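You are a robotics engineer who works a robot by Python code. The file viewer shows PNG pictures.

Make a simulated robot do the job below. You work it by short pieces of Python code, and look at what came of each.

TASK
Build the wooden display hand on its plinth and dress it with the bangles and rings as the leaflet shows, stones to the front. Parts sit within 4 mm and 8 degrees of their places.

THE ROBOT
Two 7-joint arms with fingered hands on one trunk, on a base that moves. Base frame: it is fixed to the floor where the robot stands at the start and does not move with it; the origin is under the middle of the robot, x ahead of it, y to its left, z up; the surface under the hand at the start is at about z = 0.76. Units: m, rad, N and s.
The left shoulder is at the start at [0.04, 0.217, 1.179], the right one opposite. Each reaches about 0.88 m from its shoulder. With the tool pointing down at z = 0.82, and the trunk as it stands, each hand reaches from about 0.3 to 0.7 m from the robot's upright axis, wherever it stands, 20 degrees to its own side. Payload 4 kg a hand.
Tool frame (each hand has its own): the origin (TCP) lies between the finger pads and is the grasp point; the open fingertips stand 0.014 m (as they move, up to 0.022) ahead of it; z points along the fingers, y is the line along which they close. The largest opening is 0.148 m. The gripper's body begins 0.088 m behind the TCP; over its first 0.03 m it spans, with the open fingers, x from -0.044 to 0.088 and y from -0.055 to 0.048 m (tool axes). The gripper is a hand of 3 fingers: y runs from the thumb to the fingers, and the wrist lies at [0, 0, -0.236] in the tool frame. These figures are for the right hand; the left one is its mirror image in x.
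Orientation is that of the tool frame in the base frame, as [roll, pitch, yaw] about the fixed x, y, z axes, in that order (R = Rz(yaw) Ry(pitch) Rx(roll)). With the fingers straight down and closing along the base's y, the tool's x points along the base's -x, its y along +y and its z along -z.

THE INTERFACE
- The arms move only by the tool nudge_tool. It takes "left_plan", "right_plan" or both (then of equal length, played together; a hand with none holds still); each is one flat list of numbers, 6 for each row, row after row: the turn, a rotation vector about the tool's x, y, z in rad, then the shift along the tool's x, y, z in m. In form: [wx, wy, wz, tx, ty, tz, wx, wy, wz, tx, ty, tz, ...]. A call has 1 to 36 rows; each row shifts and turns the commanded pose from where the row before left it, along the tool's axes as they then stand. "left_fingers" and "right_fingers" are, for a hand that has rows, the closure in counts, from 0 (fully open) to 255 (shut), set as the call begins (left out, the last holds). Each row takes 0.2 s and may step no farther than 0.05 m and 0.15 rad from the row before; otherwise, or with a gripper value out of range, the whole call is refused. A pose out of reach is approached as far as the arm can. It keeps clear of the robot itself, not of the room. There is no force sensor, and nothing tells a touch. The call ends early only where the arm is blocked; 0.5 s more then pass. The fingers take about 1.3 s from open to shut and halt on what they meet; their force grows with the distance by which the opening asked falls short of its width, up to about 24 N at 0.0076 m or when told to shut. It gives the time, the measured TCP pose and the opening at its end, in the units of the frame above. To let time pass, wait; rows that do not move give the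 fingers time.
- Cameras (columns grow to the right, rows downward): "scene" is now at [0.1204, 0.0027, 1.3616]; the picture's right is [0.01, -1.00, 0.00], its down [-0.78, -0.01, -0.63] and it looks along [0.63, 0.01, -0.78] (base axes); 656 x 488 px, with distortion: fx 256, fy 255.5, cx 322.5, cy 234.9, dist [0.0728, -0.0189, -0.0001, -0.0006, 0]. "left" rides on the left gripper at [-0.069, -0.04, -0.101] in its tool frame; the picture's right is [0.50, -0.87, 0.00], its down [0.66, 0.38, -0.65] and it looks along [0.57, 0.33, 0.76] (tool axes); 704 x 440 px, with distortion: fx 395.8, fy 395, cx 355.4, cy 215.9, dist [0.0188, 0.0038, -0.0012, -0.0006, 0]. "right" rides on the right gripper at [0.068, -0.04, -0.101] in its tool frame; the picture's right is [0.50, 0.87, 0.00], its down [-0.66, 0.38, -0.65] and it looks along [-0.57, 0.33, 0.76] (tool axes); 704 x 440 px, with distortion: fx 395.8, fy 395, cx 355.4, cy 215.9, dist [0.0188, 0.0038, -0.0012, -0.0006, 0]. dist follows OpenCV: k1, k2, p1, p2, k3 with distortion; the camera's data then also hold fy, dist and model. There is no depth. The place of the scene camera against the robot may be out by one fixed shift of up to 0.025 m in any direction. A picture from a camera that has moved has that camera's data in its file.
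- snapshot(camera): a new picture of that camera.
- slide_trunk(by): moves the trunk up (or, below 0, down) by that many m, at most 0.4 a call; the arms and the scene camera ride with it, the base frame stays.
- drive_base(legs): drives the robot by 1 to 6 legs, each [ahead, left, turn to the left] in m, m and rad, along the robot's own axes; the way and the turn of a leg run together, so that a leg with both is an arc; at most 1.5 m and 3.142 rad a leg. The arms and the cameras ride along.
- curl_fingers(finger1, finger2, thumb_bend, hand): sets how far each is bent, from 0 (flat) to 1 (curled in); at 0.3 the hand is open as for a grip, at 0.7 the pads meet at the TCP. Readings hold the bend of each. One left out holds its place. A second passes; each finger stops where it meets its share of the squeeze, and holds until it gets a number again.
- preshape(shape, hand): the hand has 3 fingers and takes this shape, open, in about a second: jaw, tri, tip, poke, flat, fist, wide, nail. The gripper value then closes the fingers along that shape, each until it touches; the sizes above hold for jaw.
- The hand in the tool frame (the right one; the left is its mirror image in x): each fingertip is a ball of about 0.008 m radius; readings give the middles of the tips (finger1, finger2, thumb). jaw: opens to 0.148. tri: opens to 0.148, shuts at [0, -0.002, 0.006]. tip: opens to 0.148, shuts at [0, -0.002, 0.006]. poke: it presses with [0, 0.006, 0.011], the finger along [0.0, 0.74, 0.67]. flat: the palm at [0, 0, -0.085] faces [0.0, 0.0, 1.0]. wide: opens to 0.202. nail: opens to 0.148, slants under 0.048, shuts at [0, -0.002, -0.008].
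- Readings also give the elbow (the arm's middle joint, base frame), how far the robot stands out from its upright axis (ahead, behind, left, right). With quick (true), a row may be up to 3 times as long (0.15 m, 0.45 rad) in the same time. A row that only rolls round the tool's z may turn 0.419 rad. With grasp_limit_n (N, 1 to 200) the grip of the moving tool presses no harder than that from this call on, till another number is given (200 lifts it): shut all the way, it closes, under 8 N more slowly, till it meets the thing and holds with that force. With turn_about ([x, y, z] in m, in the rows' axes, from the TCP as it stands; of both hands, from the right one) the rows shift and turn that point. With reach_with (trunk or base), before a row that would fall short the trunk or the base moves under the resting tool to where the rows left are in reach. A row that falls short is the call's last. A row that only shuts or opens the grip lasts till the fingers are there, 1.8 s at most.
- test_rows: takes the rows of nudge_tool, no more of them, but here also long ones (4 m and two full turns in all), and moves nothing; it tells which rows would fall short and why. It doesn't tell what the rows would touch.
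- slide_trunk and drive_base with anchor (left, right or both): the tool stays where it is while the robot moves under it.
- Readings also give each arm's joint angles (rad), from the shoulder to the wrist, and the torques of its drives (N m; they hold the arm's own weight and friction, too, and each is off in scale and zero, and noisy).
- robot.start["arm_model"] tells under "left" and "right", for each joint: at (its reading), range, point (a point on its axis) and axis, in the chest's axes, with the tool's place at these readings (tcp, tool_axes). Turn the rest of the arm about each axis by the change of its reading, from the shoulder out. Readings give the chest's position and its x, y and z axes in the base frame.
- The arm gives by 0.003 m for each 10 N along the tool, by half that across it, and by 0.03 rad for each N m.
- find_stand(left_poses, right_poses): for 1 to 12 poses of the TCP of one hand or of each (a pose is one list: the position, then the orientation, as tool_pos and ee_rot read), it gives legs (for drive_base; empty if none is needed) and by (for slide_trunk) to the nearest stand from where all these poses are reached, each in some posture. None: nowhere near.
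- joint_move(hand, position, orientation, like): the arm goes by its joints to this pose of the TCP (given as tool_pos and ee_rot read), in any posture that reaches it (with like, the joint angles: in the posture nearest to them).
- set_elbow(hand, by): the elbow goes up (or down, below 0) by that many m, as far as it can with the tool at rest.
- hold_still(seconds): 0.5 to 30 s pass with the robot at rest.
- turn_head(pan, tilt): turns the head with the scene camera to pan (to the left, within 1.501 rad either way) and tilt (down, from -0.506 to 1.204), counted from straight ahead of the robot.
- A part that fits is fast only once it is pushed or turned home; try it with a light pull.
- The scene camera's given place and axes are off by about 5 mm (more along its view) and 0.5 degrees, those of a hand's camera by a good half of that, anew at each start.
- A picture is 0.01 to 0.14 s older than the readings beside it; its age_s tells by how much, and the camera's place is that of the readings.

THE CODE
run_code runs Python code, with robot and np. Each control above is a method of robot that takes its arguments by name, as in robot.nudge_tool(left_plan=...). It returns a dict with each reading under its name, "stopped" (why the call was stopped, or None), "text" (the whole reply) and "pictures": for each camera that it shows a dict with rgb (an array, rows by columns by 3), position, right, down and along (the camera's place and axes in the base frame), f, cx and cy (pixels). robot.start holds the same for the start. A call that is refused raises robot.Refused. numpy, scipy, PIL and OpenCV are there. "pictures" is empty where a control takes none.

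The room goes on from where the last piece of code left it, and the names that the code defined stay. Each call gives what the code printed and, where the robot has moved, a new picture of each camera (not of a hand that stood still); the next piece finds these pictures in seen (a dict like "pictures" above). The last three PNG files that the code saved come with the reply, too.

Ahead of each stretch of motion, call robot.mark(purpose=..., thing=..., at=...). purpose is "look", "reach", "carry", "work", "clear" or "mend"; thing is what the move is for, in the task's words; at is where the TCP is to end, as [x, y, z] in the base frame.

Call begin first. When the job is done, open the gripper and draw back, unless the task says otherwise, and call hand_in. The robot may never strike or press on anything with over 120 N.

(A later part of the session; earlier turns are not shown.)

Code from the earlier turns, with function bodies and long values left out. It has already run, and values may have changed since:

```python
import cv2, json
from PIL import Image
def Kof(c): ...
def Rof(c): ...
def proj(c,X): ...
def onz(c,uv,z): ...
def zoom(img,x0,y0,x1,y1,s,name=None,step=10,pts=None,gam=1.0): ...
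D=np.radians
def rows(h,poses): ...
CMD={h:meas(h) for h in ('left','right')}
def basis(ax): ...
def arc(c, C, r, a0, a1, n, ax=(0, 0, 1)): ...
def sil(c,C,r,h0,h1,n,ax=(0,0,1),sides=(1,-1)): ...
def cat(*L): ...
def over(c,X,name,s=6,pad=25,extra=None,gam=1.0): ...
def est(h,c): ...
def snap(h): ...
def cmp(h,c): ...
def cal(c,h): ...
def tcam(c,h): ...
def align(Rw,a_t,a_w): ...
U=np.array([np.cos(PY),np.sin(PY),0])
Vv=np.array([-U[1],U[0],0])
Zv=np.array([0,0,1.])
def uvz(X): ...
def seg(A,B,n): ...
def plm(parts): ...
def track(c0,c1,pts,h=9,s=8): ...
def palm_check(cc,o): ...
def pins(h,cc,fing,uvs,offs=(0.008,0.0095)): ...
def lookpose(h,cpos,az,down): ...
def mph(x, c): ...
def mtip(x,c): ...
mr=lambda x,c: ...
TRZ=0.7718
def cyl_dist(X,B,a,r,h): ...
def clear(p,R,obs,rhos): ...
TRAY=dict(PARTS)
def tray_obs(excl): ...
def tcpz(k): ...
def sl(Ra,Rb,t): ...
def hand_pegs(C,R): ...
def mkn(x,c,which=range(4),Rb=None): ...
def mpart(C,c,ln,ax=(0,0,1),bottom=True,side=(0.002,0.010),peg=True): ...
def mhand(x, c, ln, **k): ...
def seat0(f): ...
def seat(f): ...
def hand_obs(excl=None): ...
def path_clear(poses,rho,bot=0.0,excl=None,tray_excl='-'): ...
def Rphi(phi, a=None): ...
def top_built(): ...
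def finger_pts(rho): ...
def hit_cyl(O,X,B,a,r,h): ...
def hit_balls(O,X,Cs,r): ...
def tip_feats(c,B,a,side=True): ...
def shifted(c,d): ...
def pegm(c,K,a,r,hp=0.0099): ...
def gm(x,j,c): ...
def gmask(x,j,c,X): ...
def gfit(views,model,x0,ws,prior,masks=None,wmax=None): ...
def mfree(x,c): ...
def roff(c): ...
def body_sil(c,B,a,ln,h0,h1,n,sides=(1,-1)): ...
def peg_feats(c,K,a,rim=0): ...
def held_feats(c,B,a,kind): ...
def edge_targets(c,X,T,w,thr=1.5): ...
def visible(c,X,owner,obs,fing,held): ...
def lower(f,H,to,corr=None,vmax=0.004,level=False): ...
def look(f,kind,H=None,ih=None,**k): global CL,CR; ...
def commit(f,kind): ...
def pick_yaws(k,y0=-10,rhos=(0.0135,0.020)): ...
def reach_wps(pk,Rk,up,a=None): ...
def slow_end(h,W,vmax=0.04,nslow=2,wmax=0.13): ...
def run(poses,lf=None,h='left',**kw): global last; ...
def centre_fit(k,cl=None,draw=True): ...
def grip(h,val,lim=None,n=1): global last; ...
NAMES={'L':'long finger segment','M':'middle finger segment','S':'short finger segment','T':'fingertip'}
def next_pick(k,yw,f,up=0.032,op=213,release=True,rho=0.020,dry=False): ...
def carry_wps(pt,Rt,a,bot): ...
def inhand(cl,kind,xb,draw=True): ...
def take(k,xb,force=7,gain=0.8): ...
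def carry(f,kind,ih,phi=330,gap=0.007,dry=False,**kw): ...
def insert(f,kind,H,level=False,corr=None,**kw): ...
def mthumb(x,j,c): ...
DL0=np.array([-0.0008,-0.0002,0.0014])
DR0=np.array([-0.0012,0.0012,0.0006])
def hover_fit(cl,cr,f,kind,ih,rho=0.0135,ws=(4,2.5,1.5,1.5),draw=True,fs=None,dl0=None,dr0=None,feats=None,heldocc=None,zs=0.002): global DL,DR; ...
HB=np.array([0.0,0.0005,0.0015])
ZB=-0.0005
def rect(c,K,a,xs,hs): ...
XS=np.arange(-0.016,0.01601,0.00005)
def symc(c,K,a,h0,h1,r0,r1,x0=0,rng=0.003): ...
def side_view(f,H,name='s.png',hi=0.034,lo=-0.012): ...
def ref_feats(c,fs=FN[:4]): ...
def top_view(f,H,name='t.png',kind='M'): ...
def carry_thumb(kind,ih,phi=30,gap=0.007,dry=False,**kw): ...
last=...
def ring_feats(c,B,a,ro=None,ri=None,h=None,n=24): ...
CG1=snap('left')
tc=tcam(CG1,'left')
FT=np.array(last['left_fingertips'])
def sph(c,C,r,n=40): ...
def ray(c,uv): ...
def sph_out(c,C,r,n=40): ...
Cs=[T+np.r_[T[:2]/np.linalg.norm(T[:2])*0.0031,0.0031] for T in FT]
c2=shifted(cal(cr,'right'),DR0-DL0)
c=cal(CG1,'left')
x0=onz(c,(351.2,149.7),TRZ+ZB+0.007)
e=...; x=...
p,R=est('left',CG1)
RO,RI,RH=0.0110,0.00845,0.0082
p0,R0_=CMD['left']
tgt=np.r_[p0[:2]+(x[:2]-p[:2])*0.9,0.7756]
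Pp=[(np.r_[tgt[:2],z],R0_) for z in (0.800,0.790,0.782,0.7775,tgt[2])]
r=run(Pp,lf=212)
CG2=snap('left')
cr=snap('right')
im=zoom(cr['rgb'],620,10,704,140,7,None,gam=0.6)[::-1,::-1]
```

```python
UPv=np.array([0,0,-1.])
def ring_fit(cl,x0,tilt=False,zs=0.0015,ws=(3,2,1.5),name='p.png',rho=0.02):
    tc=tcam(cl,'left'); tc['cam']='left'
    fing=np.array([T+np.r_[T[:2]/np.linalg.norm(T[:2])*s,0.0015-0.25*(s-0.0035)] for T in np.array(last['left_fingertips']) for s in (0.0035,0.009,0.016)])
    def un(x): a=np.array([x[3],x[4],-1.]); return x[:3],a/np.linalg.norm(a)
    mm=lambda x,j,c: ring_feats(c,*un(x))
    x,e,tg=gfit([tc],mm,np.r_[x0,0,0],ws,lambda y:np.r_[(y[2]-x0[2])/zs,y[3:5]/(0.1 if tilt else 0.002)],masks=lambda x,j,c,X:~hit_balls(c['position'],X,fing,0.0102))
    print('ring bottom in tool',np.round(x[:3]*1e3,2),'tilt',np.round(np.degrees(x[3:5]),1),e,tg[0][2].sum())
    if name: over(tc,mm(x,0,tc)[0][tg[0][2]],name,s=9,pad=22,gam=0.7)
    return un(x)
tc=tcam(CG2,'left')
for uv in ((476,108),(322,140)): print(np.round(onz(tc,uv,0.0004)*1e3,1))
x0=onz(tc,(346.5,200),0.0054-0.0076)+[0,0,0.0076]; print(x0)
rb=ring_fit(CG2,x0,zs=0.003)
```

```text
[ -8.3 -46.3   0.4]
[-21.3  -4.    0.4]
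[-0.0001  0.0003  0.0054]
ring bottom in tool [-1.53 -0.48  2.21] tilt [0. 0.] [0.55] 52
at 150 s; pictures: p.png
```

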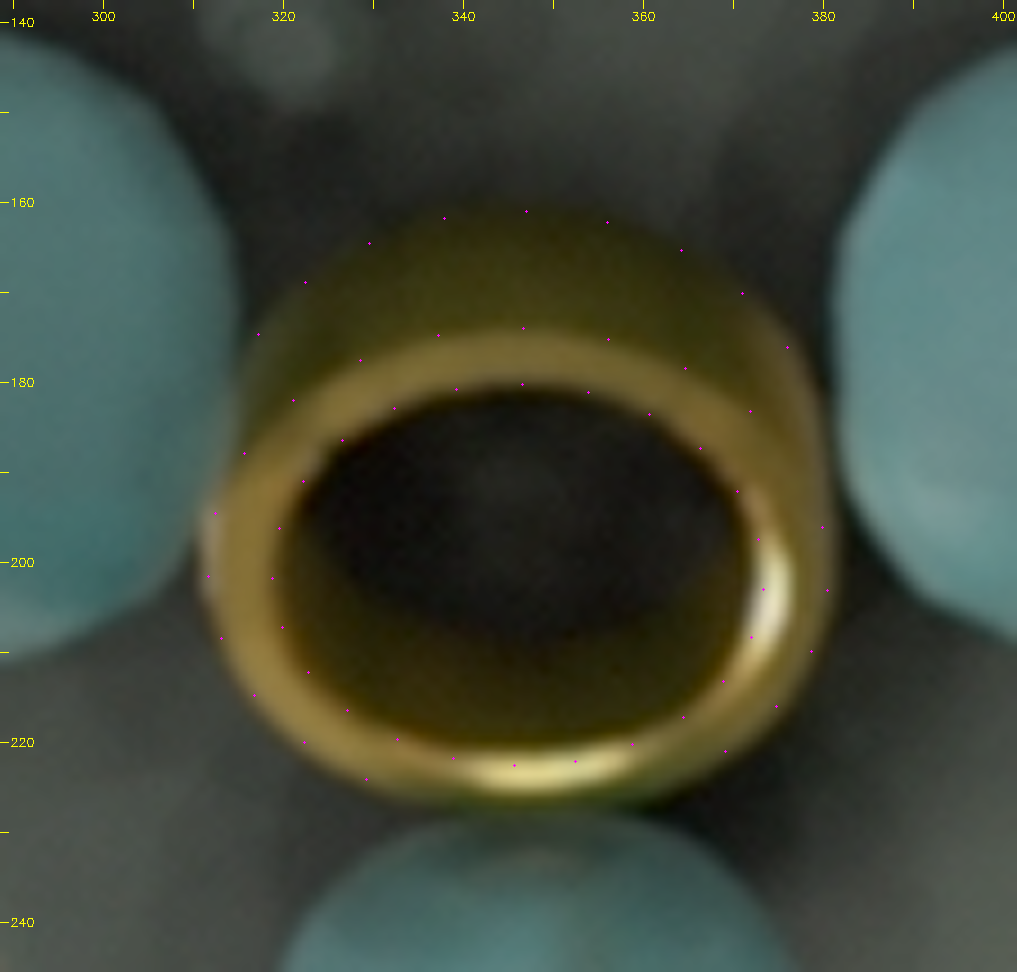

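```python
p0,R0_=CMD['left']
run([(p0-[0,0,0.0023],R0_)]); print(last['left_tool_pos'])
r=grip('left',255,5); print(r['left_tool_pos']); CG3=snap('left'); cmp('left',CG3)
zoom(CG3['rgb'],270,130,430,270,6,'a.png',gam=0.7)
```

```text
[0.4631, 0.3359, 0.7735]
w 0.0194 [[-0.0143, 0.0082, -0.0097], [0.0143, 0.008, -0.0092], [0.0002, -0.0168, -0.0089]] t 151.5
[0.4632, 0.3359, 0.7733]
left cam-tool [0.4625 0.3347 0.773 ] vs cmd mm [ 2.  -0.9 -0.3] deg [-0.08  0.12  0.09]
at 152 s; pictures: scene, left, a.png
```

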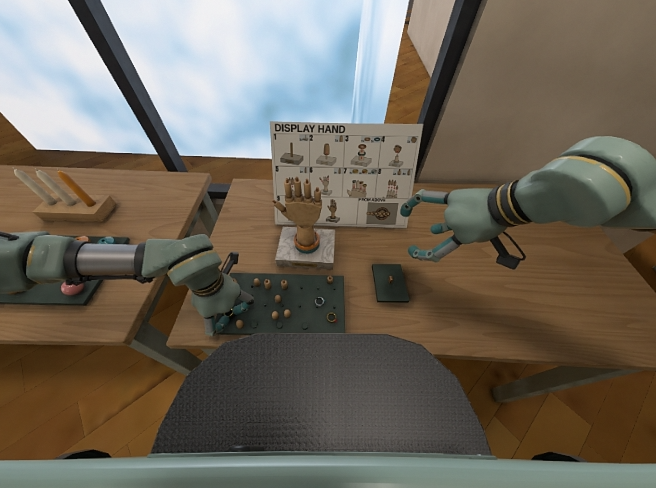

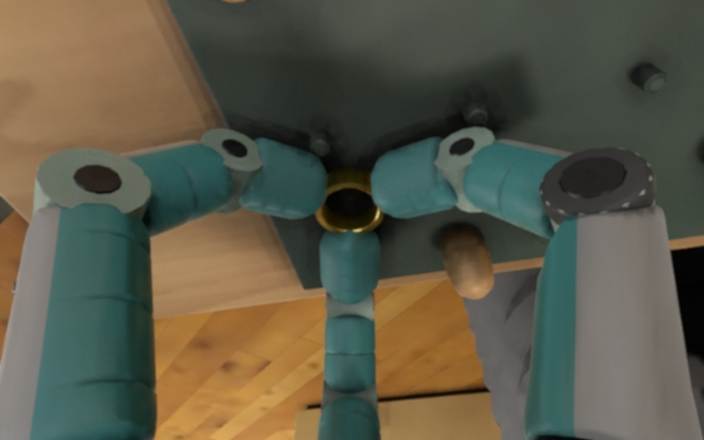

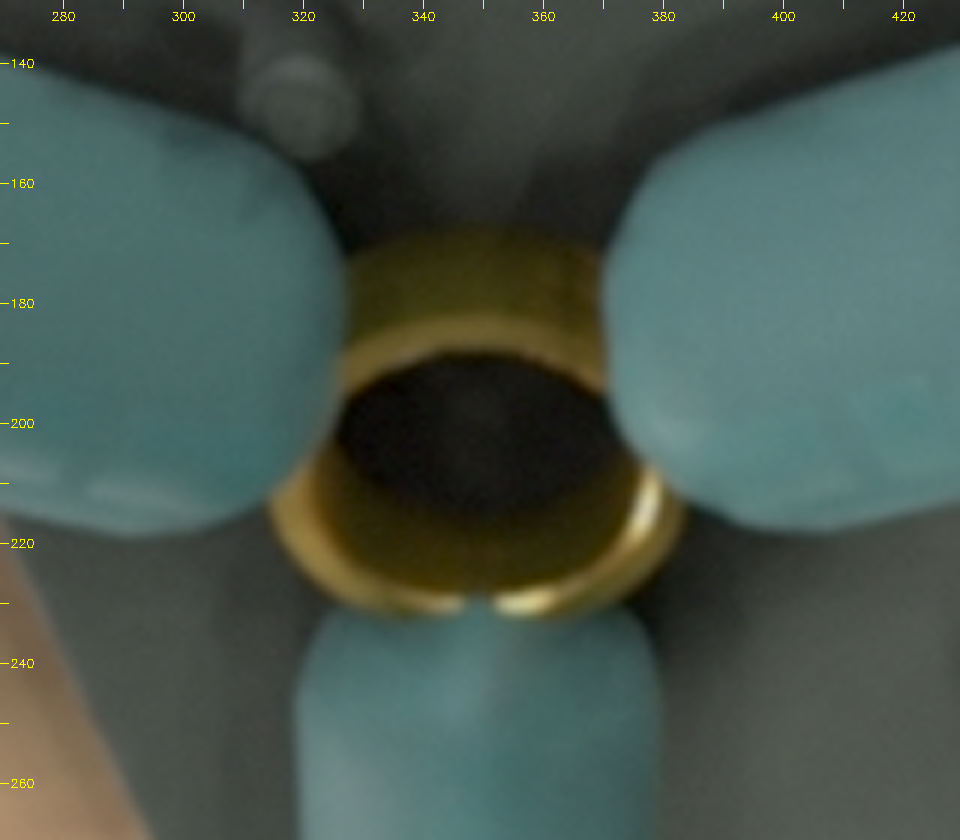

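```python
_fp_jaw=finger_pts
SHAPE='nail'
def finger_pts(rho):
    if SHAPE!='nail' or rho>0.04: return _fp_jaw(rho)
    s0=np.array([rho+0.003,-0.0072]); dp=np.array([rho+0.0185,-0.0175]); mp=np.array([0.056+(rho-0.0165)*0.65,-0.045])
    P2=np.vstack([np.linspace(s0,dp,8),np.linspace(dp,mp,6)[1:]])
    return np.vstack([np.c_[P2[:,0]*np.cos(a),P2[:,0]*np.sin(a),P2[:,1]] for a in D([30,150,270])])
K,a=seat('little'); robot.mark(purpose='carry',thing='plain gold ring onto the little finger',at=(seat0('little')[0]+[0,0,0.01]).tolist())
TRAY.pop('gold'); p0,R0_=CMD['left']
r=run([(p0+[0,0,z],R0_) for z in (0.005,0.013,0.021,0.029,0.037)]); print(r['left_width'],r['left_fingertips'])
CG4=snap('left'); ih=ring_fit(CG4,np.array([0,0,0.002]),tilt=True,zs=0.001)
cr=snap('right'); im=zoom(cr['rgb'],620,10,704,140,7,None,gam=0.6)[::-1,::-1]; Image.fromarray(np.ascontiguousarray(im)).save('c.png')
```

```text
0.019 [[-0.0143, 0.0082, -0.0097], [0.0146, 0.0077, -0.0096], [0.0002, -0.0168, -0.0089]]
ring bottom in tool [-1.13 -1.17 -0.95] tilt [2.4 0.2] [0.39] 40
at 153 s; pictures: scene, left, p.png, c.png
```

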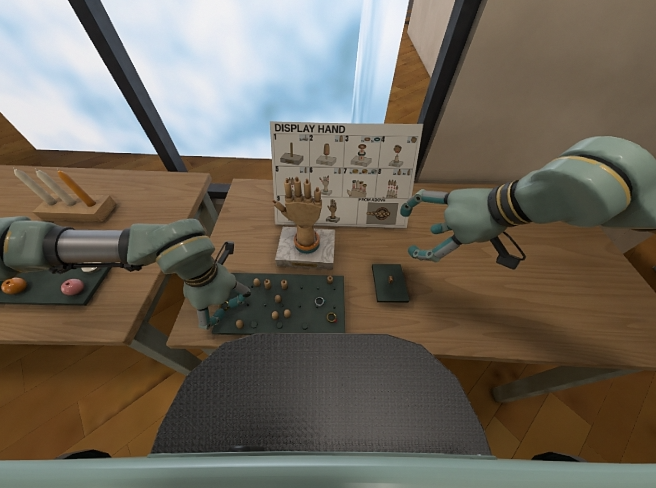

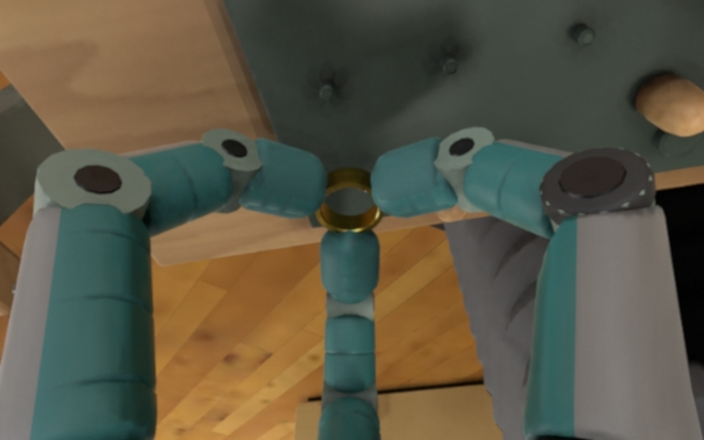

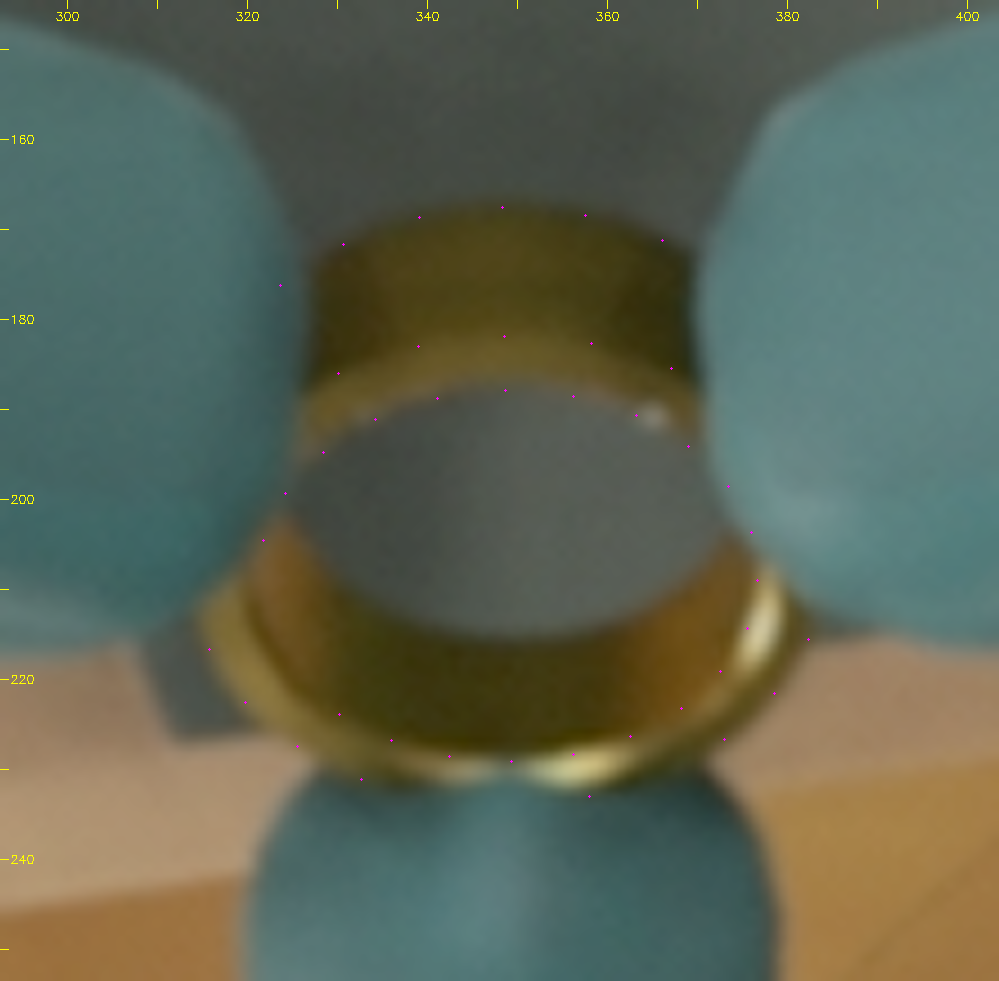

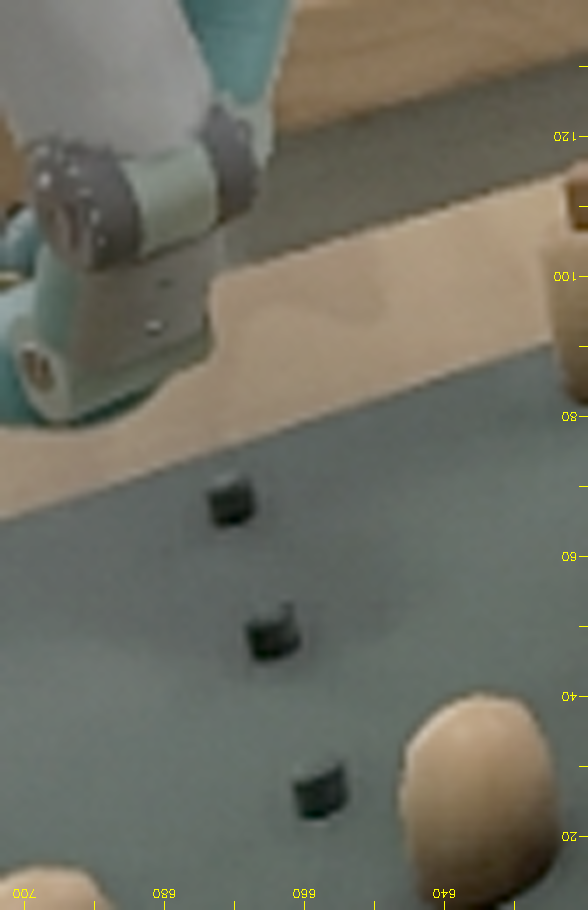

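```python
RO,RI,RH=0.0112,0.0086,0.0082
def ring_feats(c,B,a,ro=None,ri=None,h=None,n=24):
    ro=ro or RO; ri=ri or RI; h=h or RH
    if c.get('cam')=='right':
        return cat(arc(c,B+a*(h-0.0002),ro-0.0005,-60,60,7,a),arc(c,B+a*0.0002,ro-0.0005,-60,60,9,a),sil(c,B,ro,0.002,0.006,3,a))
    return cat(arc(c,B+a*(h-0.0006),ro-0.0002,0,345,n,a),arc(c,B+a*(h-0.0005),ri+0.0001,0,345,n,a),arc(c,B+a*0.0006,ro-0.0002,-60,60,9,a),arc(c,B+a*0.0004,ri+0.0001,130,230,9,a))
ih=ring_fit(CG4,np.array([0,-0.0004,0.0015]),tilt=True,zs=0.0004)
NAMES['R']='ring'
def ring_path(f,ih,phi,hover,side=0.0):
    K,a=seat(f); Rt=align(Rphi(phi,a),ih[1],a); pt=K+a*hover-Rt@ih[0]-HB+side*Vv
    p0,R0_=CMD['left']; pre=pt+a*max(0.016,top_built()+0.012-pt[2]); v2=pre-0.04*U+[0,0,0.008]
    v1=p0+(v2-p0)*0.3; v1[2]=v2[2]-0.04
    W=[(v1,sl(R0_,Rt,0.6),0.07),(v2,Rt,0.03),(pre,Rt,0.008),(pt+a*0.008,Rt,0.002),(pt,Rt)]
    if p0[2]<TRZ+0.03: W=[(p0+[0,0,0.035],R0_,0.012)]+W
    return slow_end('left',W),pt,Rt
for phi in (320,330,340):
    Pp,pt,Rt=ring_path('little',ih,phi,0.006,-0.001); print(phi,path_clear([CMD['left']]+Pp,0.0165,0,'little',tray_excl='x'),len(Pp))
    K,a=seat('little'); print([ (z,round(clear(K+a*z*1e-3-Rt@ih[0],Rt,hand_obs('little'),(0.0165,0.0205))[0]*1e3,1)) for z in (20,10,0,-10,-15,-20,-22,-24,-26)])
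print(robot.test_rows(left_plan=rows('left',Pp))['text'])
```

```text
ring bottom in tool [ 0.81 -0.14  1.39] tilt [0.3 0.5] [0.42] 44
320 [(0, 'ring'), (75, 'M4peg'), (1000, ''), (121, 'observer')] 16
[(20, np.float64(1.7)), (10, np.float64(-0.6)), (0, np.float64(-0.6)), (-10, np.float64(-0.6)), (-15, np.float64(-0.6)), (-20, np.float64(-0.6)), (-22, np.float64(-0.6)), (-24, np.float64(-1.8)), (-26, np.float64(-2.9))]
330 [(3, 'ring'), (73, 'middle peg'), (1000, ''), (121, 'observer')] 16
[(20, np.float64(4.3)), (10, np.float64(2.5)), (0, np.float64(2.5)), (-10, np.float64(2.5)), (-15, np.float64(2.5)), (-20, np.float64(2.5)), (-22, np.float64(1.9)), (-24, np.float64(0.8)), (-26, np.float64(0.1))]
340 [(2, 'ring'), (72, 'middle peg'), (1000, ''), (121, 'observer')] 16
[(20, np.float64(2.8)), (10, np.float64(0.9)), (0, np.float64(0.9)), (-10, np.float64(0.9)), (-15, np.float64(0.9)), (-20, np.float64(0.9)), (-22, np.float64(0.4)), (-24, np.float64(-0.7)), (-26, np.float64(-1.6))]
every row is in reach
left fingertips at the last pose, as now bent (base frame): [[0.647, 0.109, 1.014], [0.618, 0.11, 1.014], [0.633, 0.084, 1.014]]
at 153 s; pictures: scene, p.png
```

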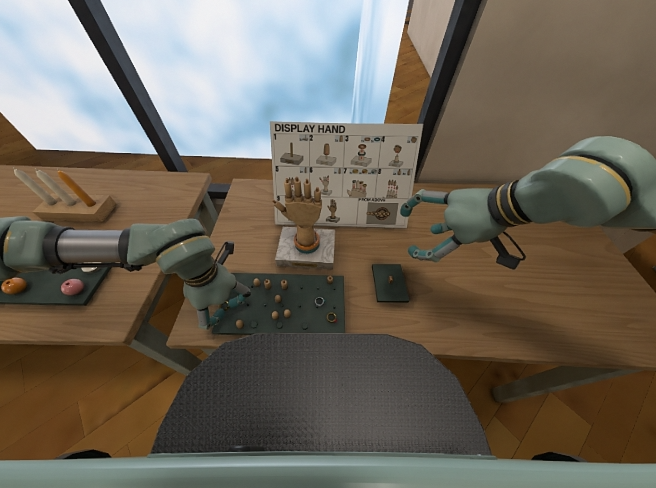

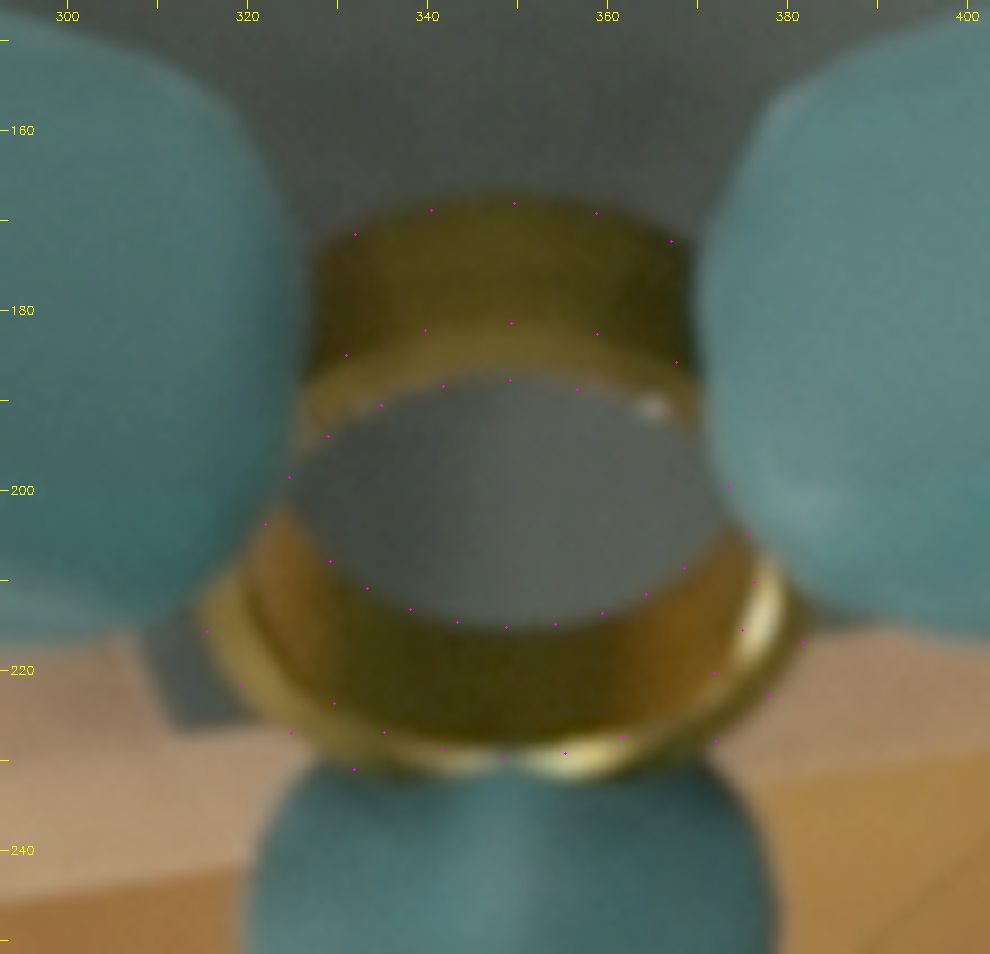

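```python
RK=dict(rho=0.0165,feats=lambda c,B,a:ring_feats(c,B,a),heldocc=0.0113,zs=0.001)
Pp,pt,Rt=ring_path('little',ih,332,0.006,-0.001)
run(Pp); H=look('little','R',ih=ih,**RK); print(last['left_width'])
def side_ring(f,H,name='s.png',hi=0.024,lo=-0.014,K=None):
    c=shifted(cal(CR,'right'),H['dr']); K0,a=seat(f); K=K0 if K is None else K
    hs=np.arange(hi,lo,-0.00005); im,e=rect(c,K,a,XS,hs); im=np.ascontiguousarray((255*np.clip(im/255,0,1)**0.6).astype(np.uint8))
    for x in range(-15,16):
        X=int((x*1e-3-XS[0])/0.00005); cv2.line(im,(X,0),(X,14 if x%5==0 else 7),(255,255,0),1); cv2.line(im,(X,im.shape[0]-1),(X,im.shape[0]-(14 if x%5==0 else 7)),(255,255,0),1)
    for z in range(int(lo*1e3),int(hi*1e3)):
        Y=int((hi-z*1e-3)/0.00005); cv2.line(im,(0,Y),(25 if z==0 else 14 if z%5==0 else 7,Y),(255,255,0),1)
    Image.fromarray(im).save(name); print('side right dir',np.round([e@U,e@Vv],2),'fit',round(((H['B']-K)@e)*1e3,2))
side_ring('little',H); top_view('little',H,kind='R')
```

```text
left cam-tool [0.6329 0.1035 1.0041] vs cmd mm [1.  1.1 0.2] deg [-0.05 -0.15  0.16]
little bottom-seat u,v,axial mm [ 2.27 -2.56  6.92] tilt [-0.8 -0.8] | dl [-0.3 -1.9  2.2] dr [-1.2  0.7  1.9] in hand [ 0.  -0.7  1.3] res [(78, 0.39), (31, 0.4), (39, 0.24), (7, 0.12)] offs [-0.   0.6 -0.1  0.1  0.4 -0.1 -0.5 -0.2  0.   0. ]
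0.0188
side right dir [ 0.86 -0.51] fit 2.95
top view: right dir [0.5  0.87] fit lateral -1.08 fit away -3.24 (16.7 px per mm)
at 157 s; pictures: scene, left, h.png, s.png, t.png
```

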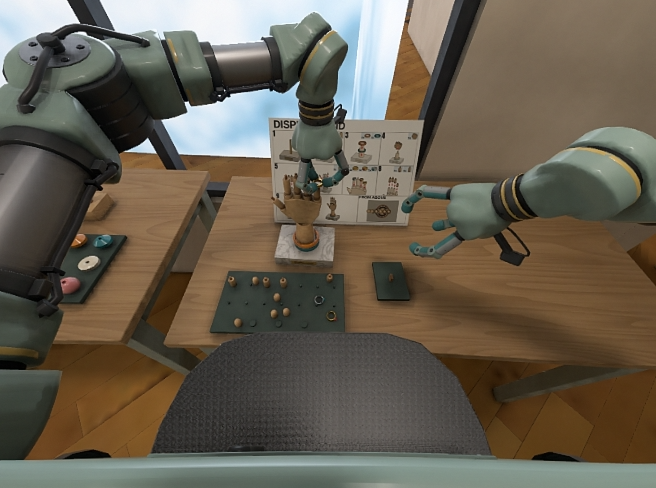

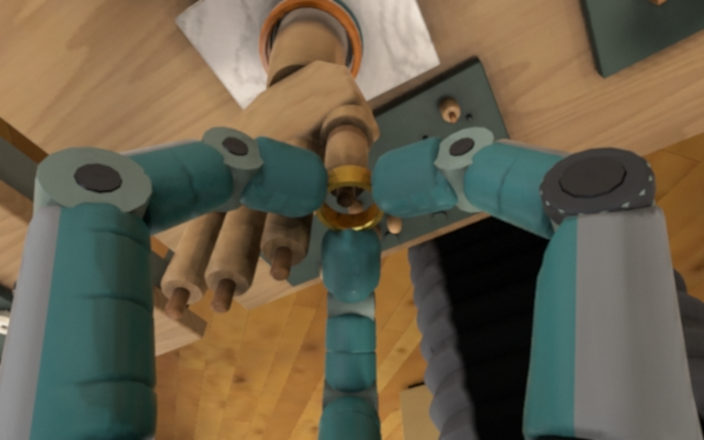

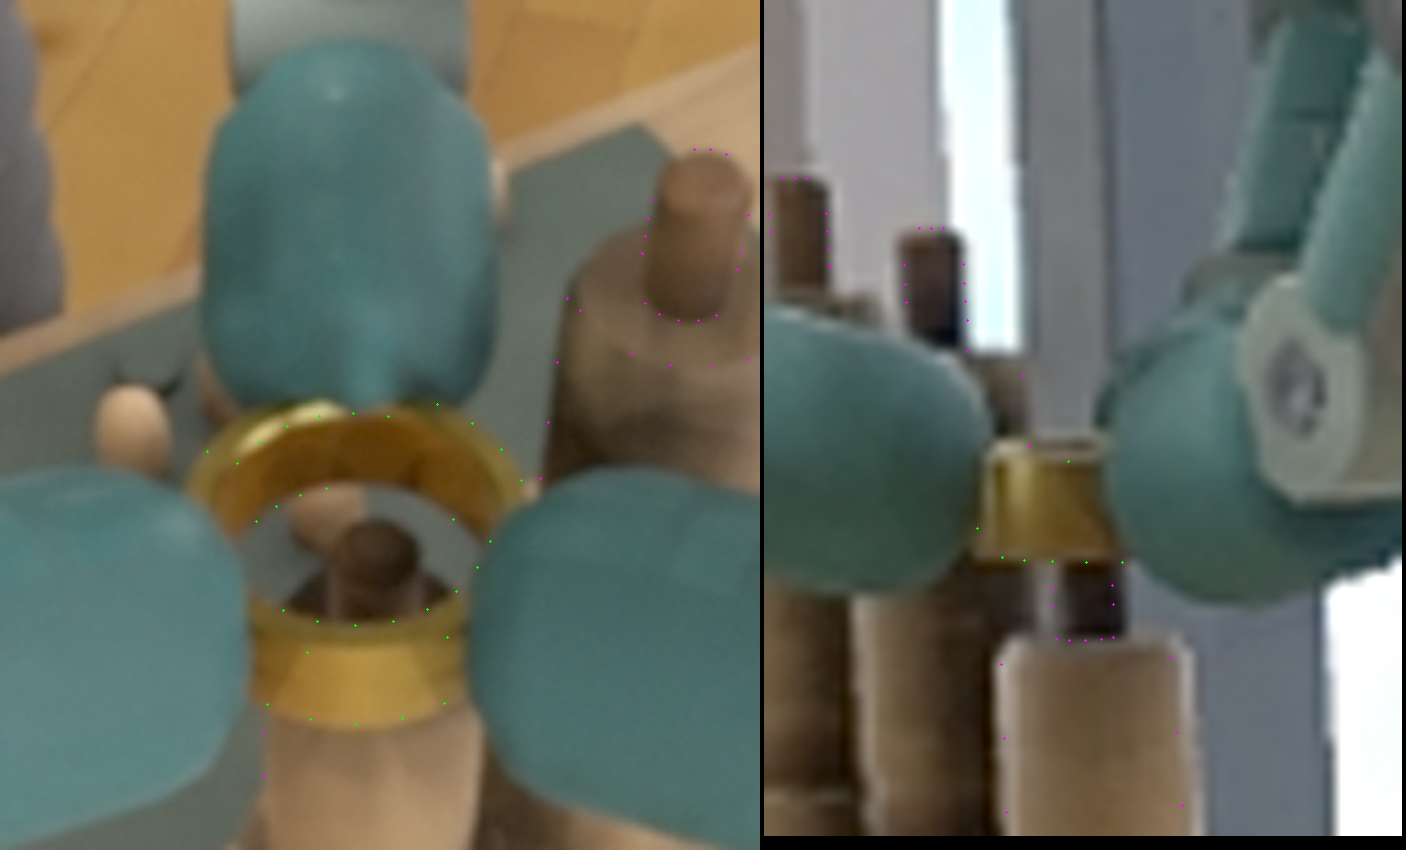

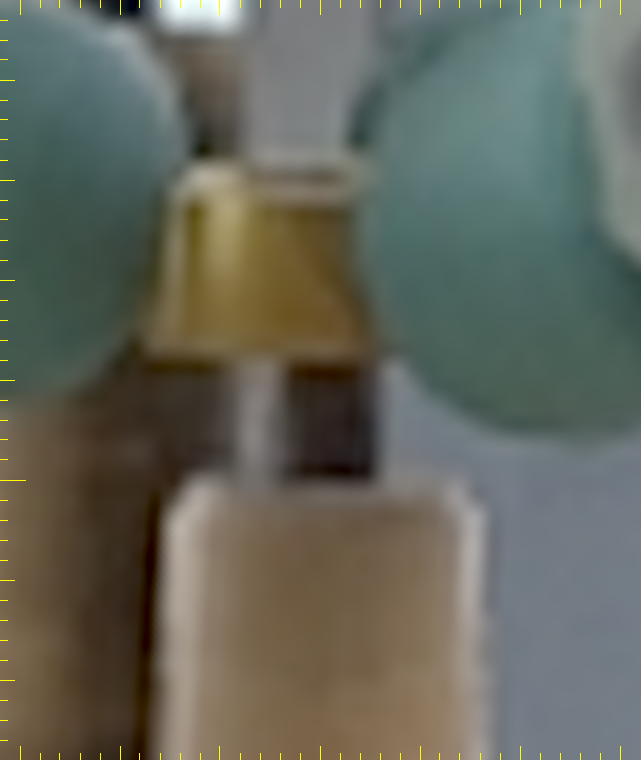

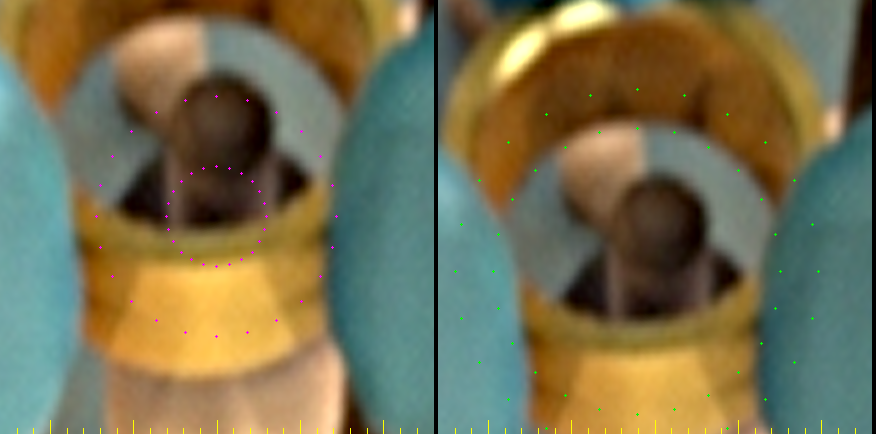

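```python
lower('little',H,0.002,corr=(2.0,-2.3)); H=look('little','R',H,**RK); side_ring('little',H); top_view('little',H,kind='R')
```

```text
left cam-tool [0.6306 0.105  0.9996] vs cmd mm [ 0.2 -0.   0.6] deg [-0.09 -0.09  0.1 ]
little bottom-seat u,v,axial mm [ 0.4  -0.52  2.55] tilt [-0.7 -0.4] | dl [ 0.5 -0.5  2.1] dr [-0.6  1.4  1.9] in hand [ 0.  -0.7  1.1] res [(86, 0.4), (34, 0.31), (49, 0.17), (6, 0.48)] offs [-0.1  0.2 -0.1 -0.2  0.3 -0.6 -0.7  0.4  0.   0. ]
side right dir [ 0.86 -0.51] fit -0.17
top view: right dir [0.49 0.87] fit lateral -0.25 fit away -0.6 (16.7 px per mm)
at 159 s; pictures: scene, left, h.png, s.png, t.png
```

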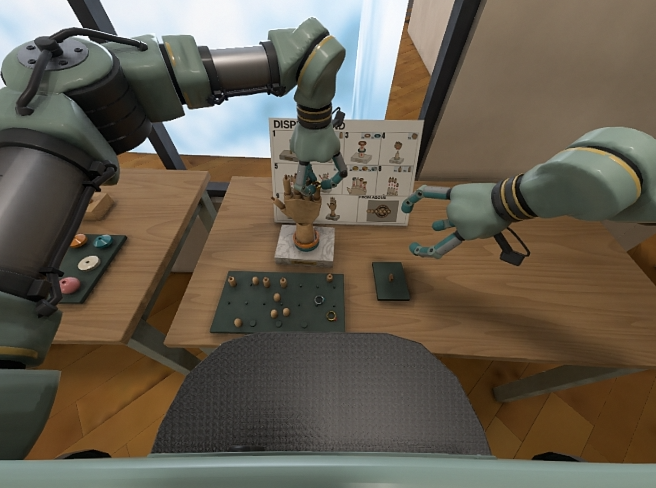

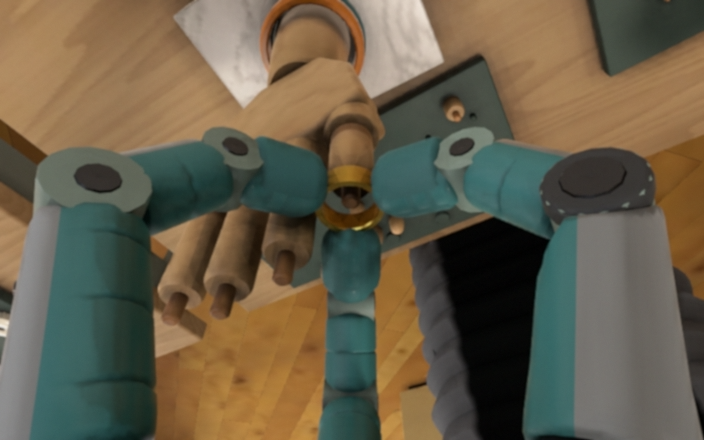

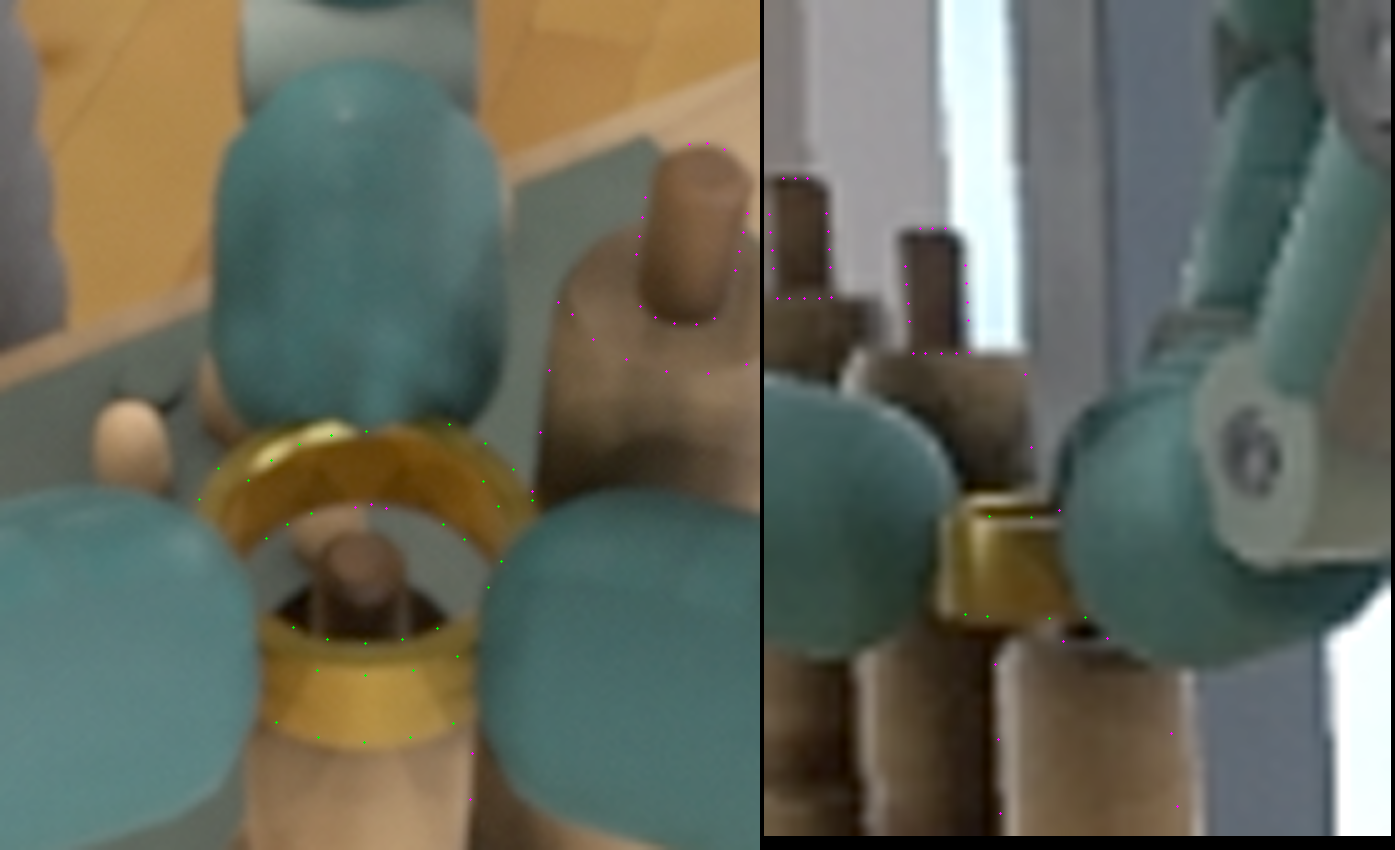

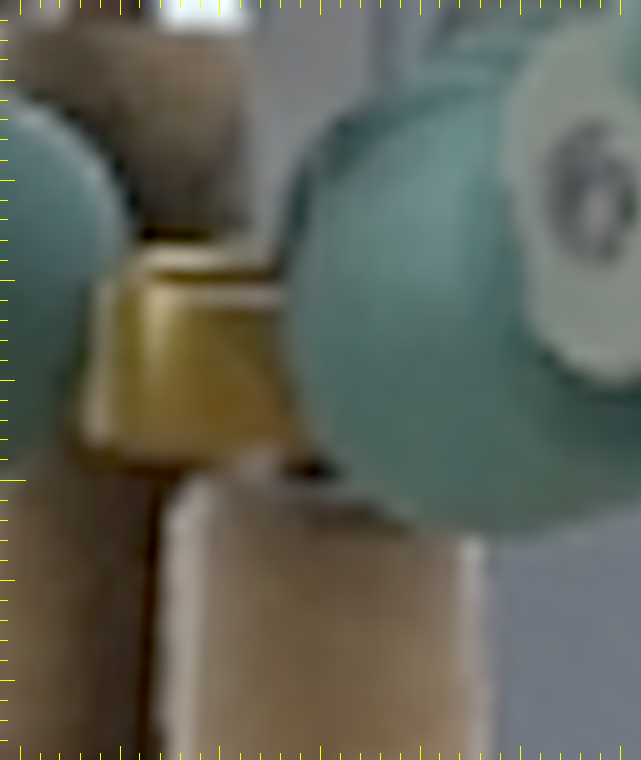

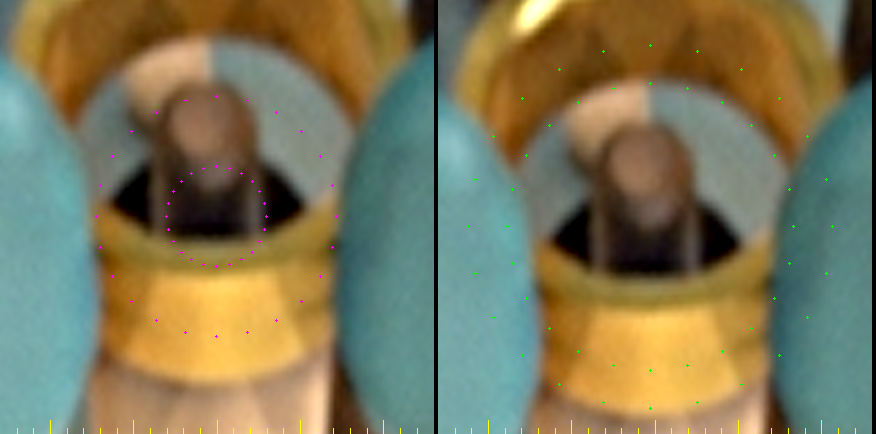

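```python
lower('little',H,-0.0215,corr=(-0.1,0.35),vmax=0.006); H=look('little','R',H,**RK); side_ring('little',H,hi=0.024,lo=-0.01,K=seat0('little')[0]); print(last['left_fingertips'],last['left_width'])
```

```text
left cam-tool [0.6327 0.1047 0.9758] vs cmd mm [2.1 0.2 0.8] deg [-0.15 -0.11  0.05]
little bottom-seat u,v,axial mm [  0.49   0.14 -22.11] tilt [-4.7  1.2] | dl [-1.3 -0.2  0.8] dr [-1.2  0.8  1.6] in hand [-0.9 -1.   0.6] res [(91, 0.49), (17, 0.31), (76, 0.31), (8, 0.46)] offs [-0.1  0.3 -0.2  0.1  0.   0.   0.4 -0.4  0.   0. ]
side right dir [ 0.86 -0.51] fit 0.74
[[-0.0149, 0.0078, -0.0094], [0.0141, 0.0081, -0.0092], [0.0002, -0.0168, -0.0089]] 0.0188
at 161 s; pictures: scene, left, h.png, s.png
```

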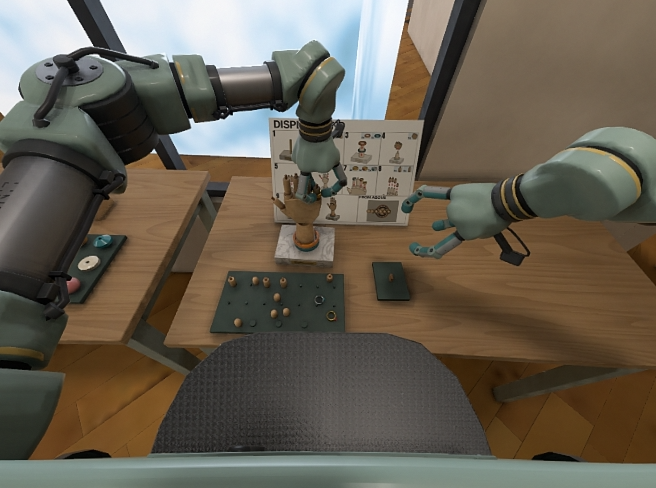

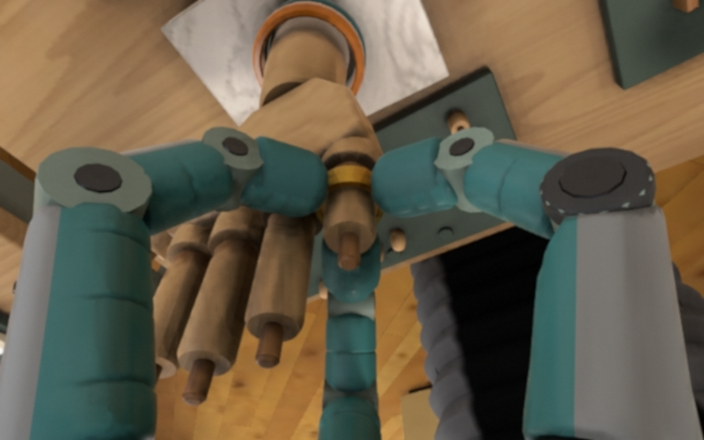

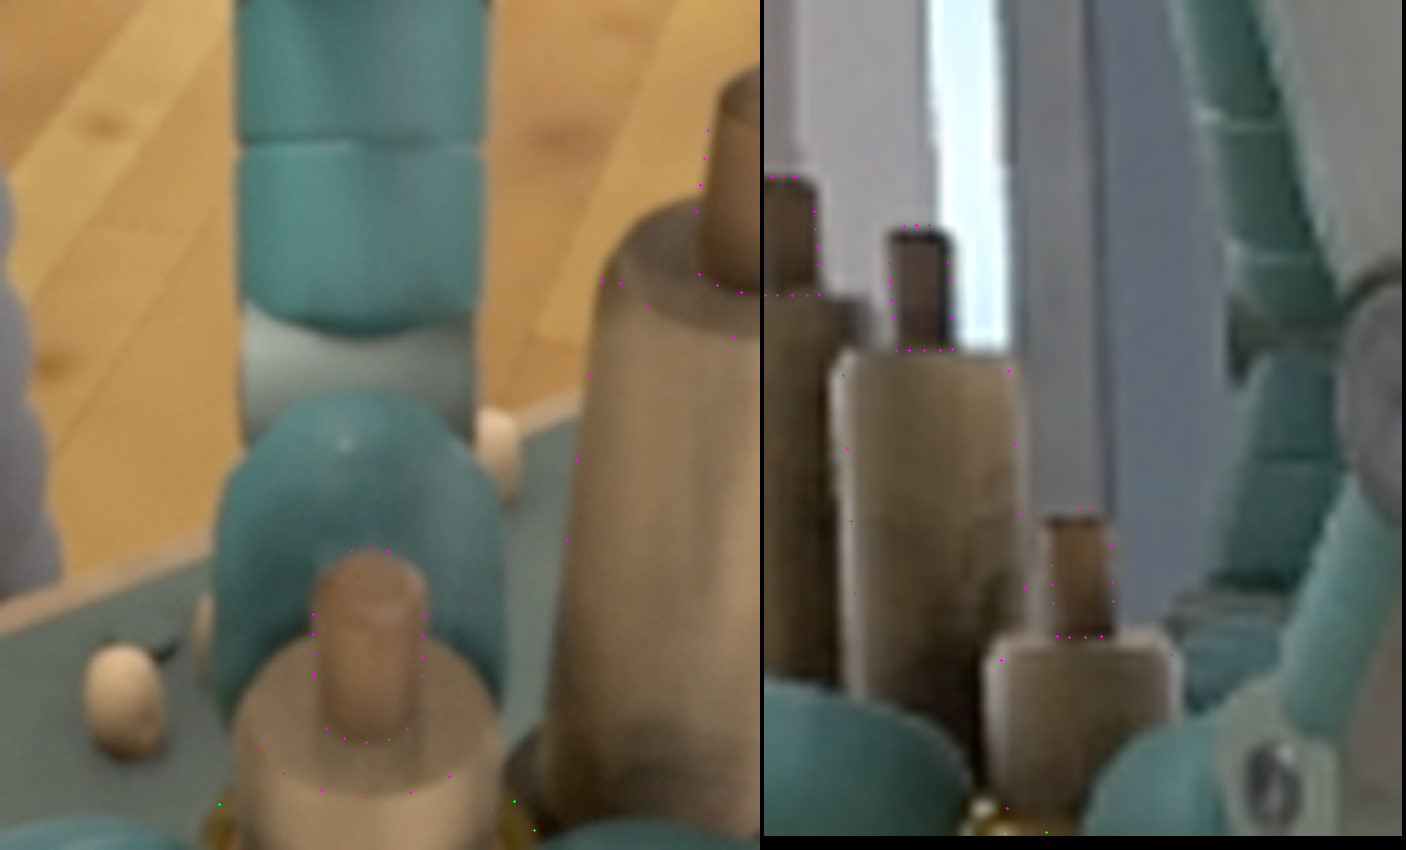

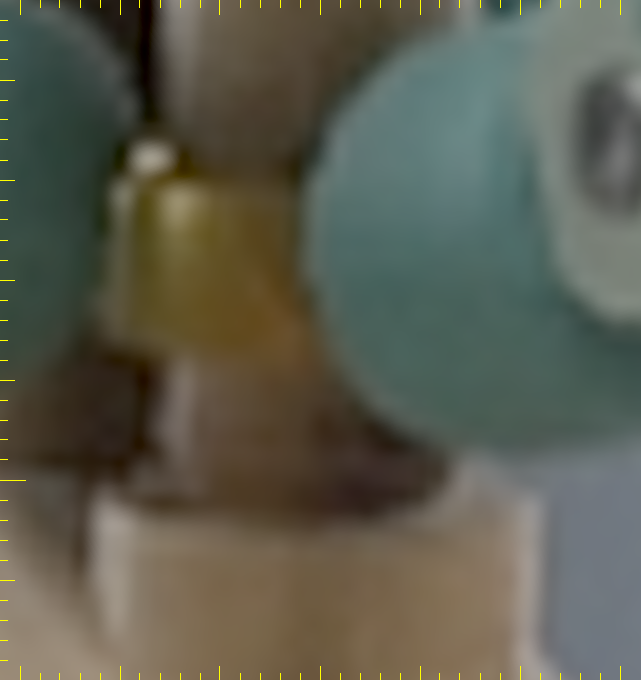

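```python
p0,R0_=CMD['left']; robot.mark(purpose='clear',thing='gold ring on the little finger',at=(p0+[0,0,0.08]).tolist())
grip('left',210); CL=snap('left'); CR=snap('right')
side_ring('little',H,hi=0.024,lo=-0.01,K=seat0('little')[0]); zoom(CL['rgb'],270,110,430,290,5,'a.png',gam=0.7)
```

```text
w 0.0252 [[-0.0178, 0.0104, -0.0088], [0.018, 0.0103, -0.0078], [0.0003, -0.0209, -0.0083]] t 161.7
side right dir [ 0.86 -0.51] fit 0.74
at 162 s; pictures: scene, left, s.png, a.png
```

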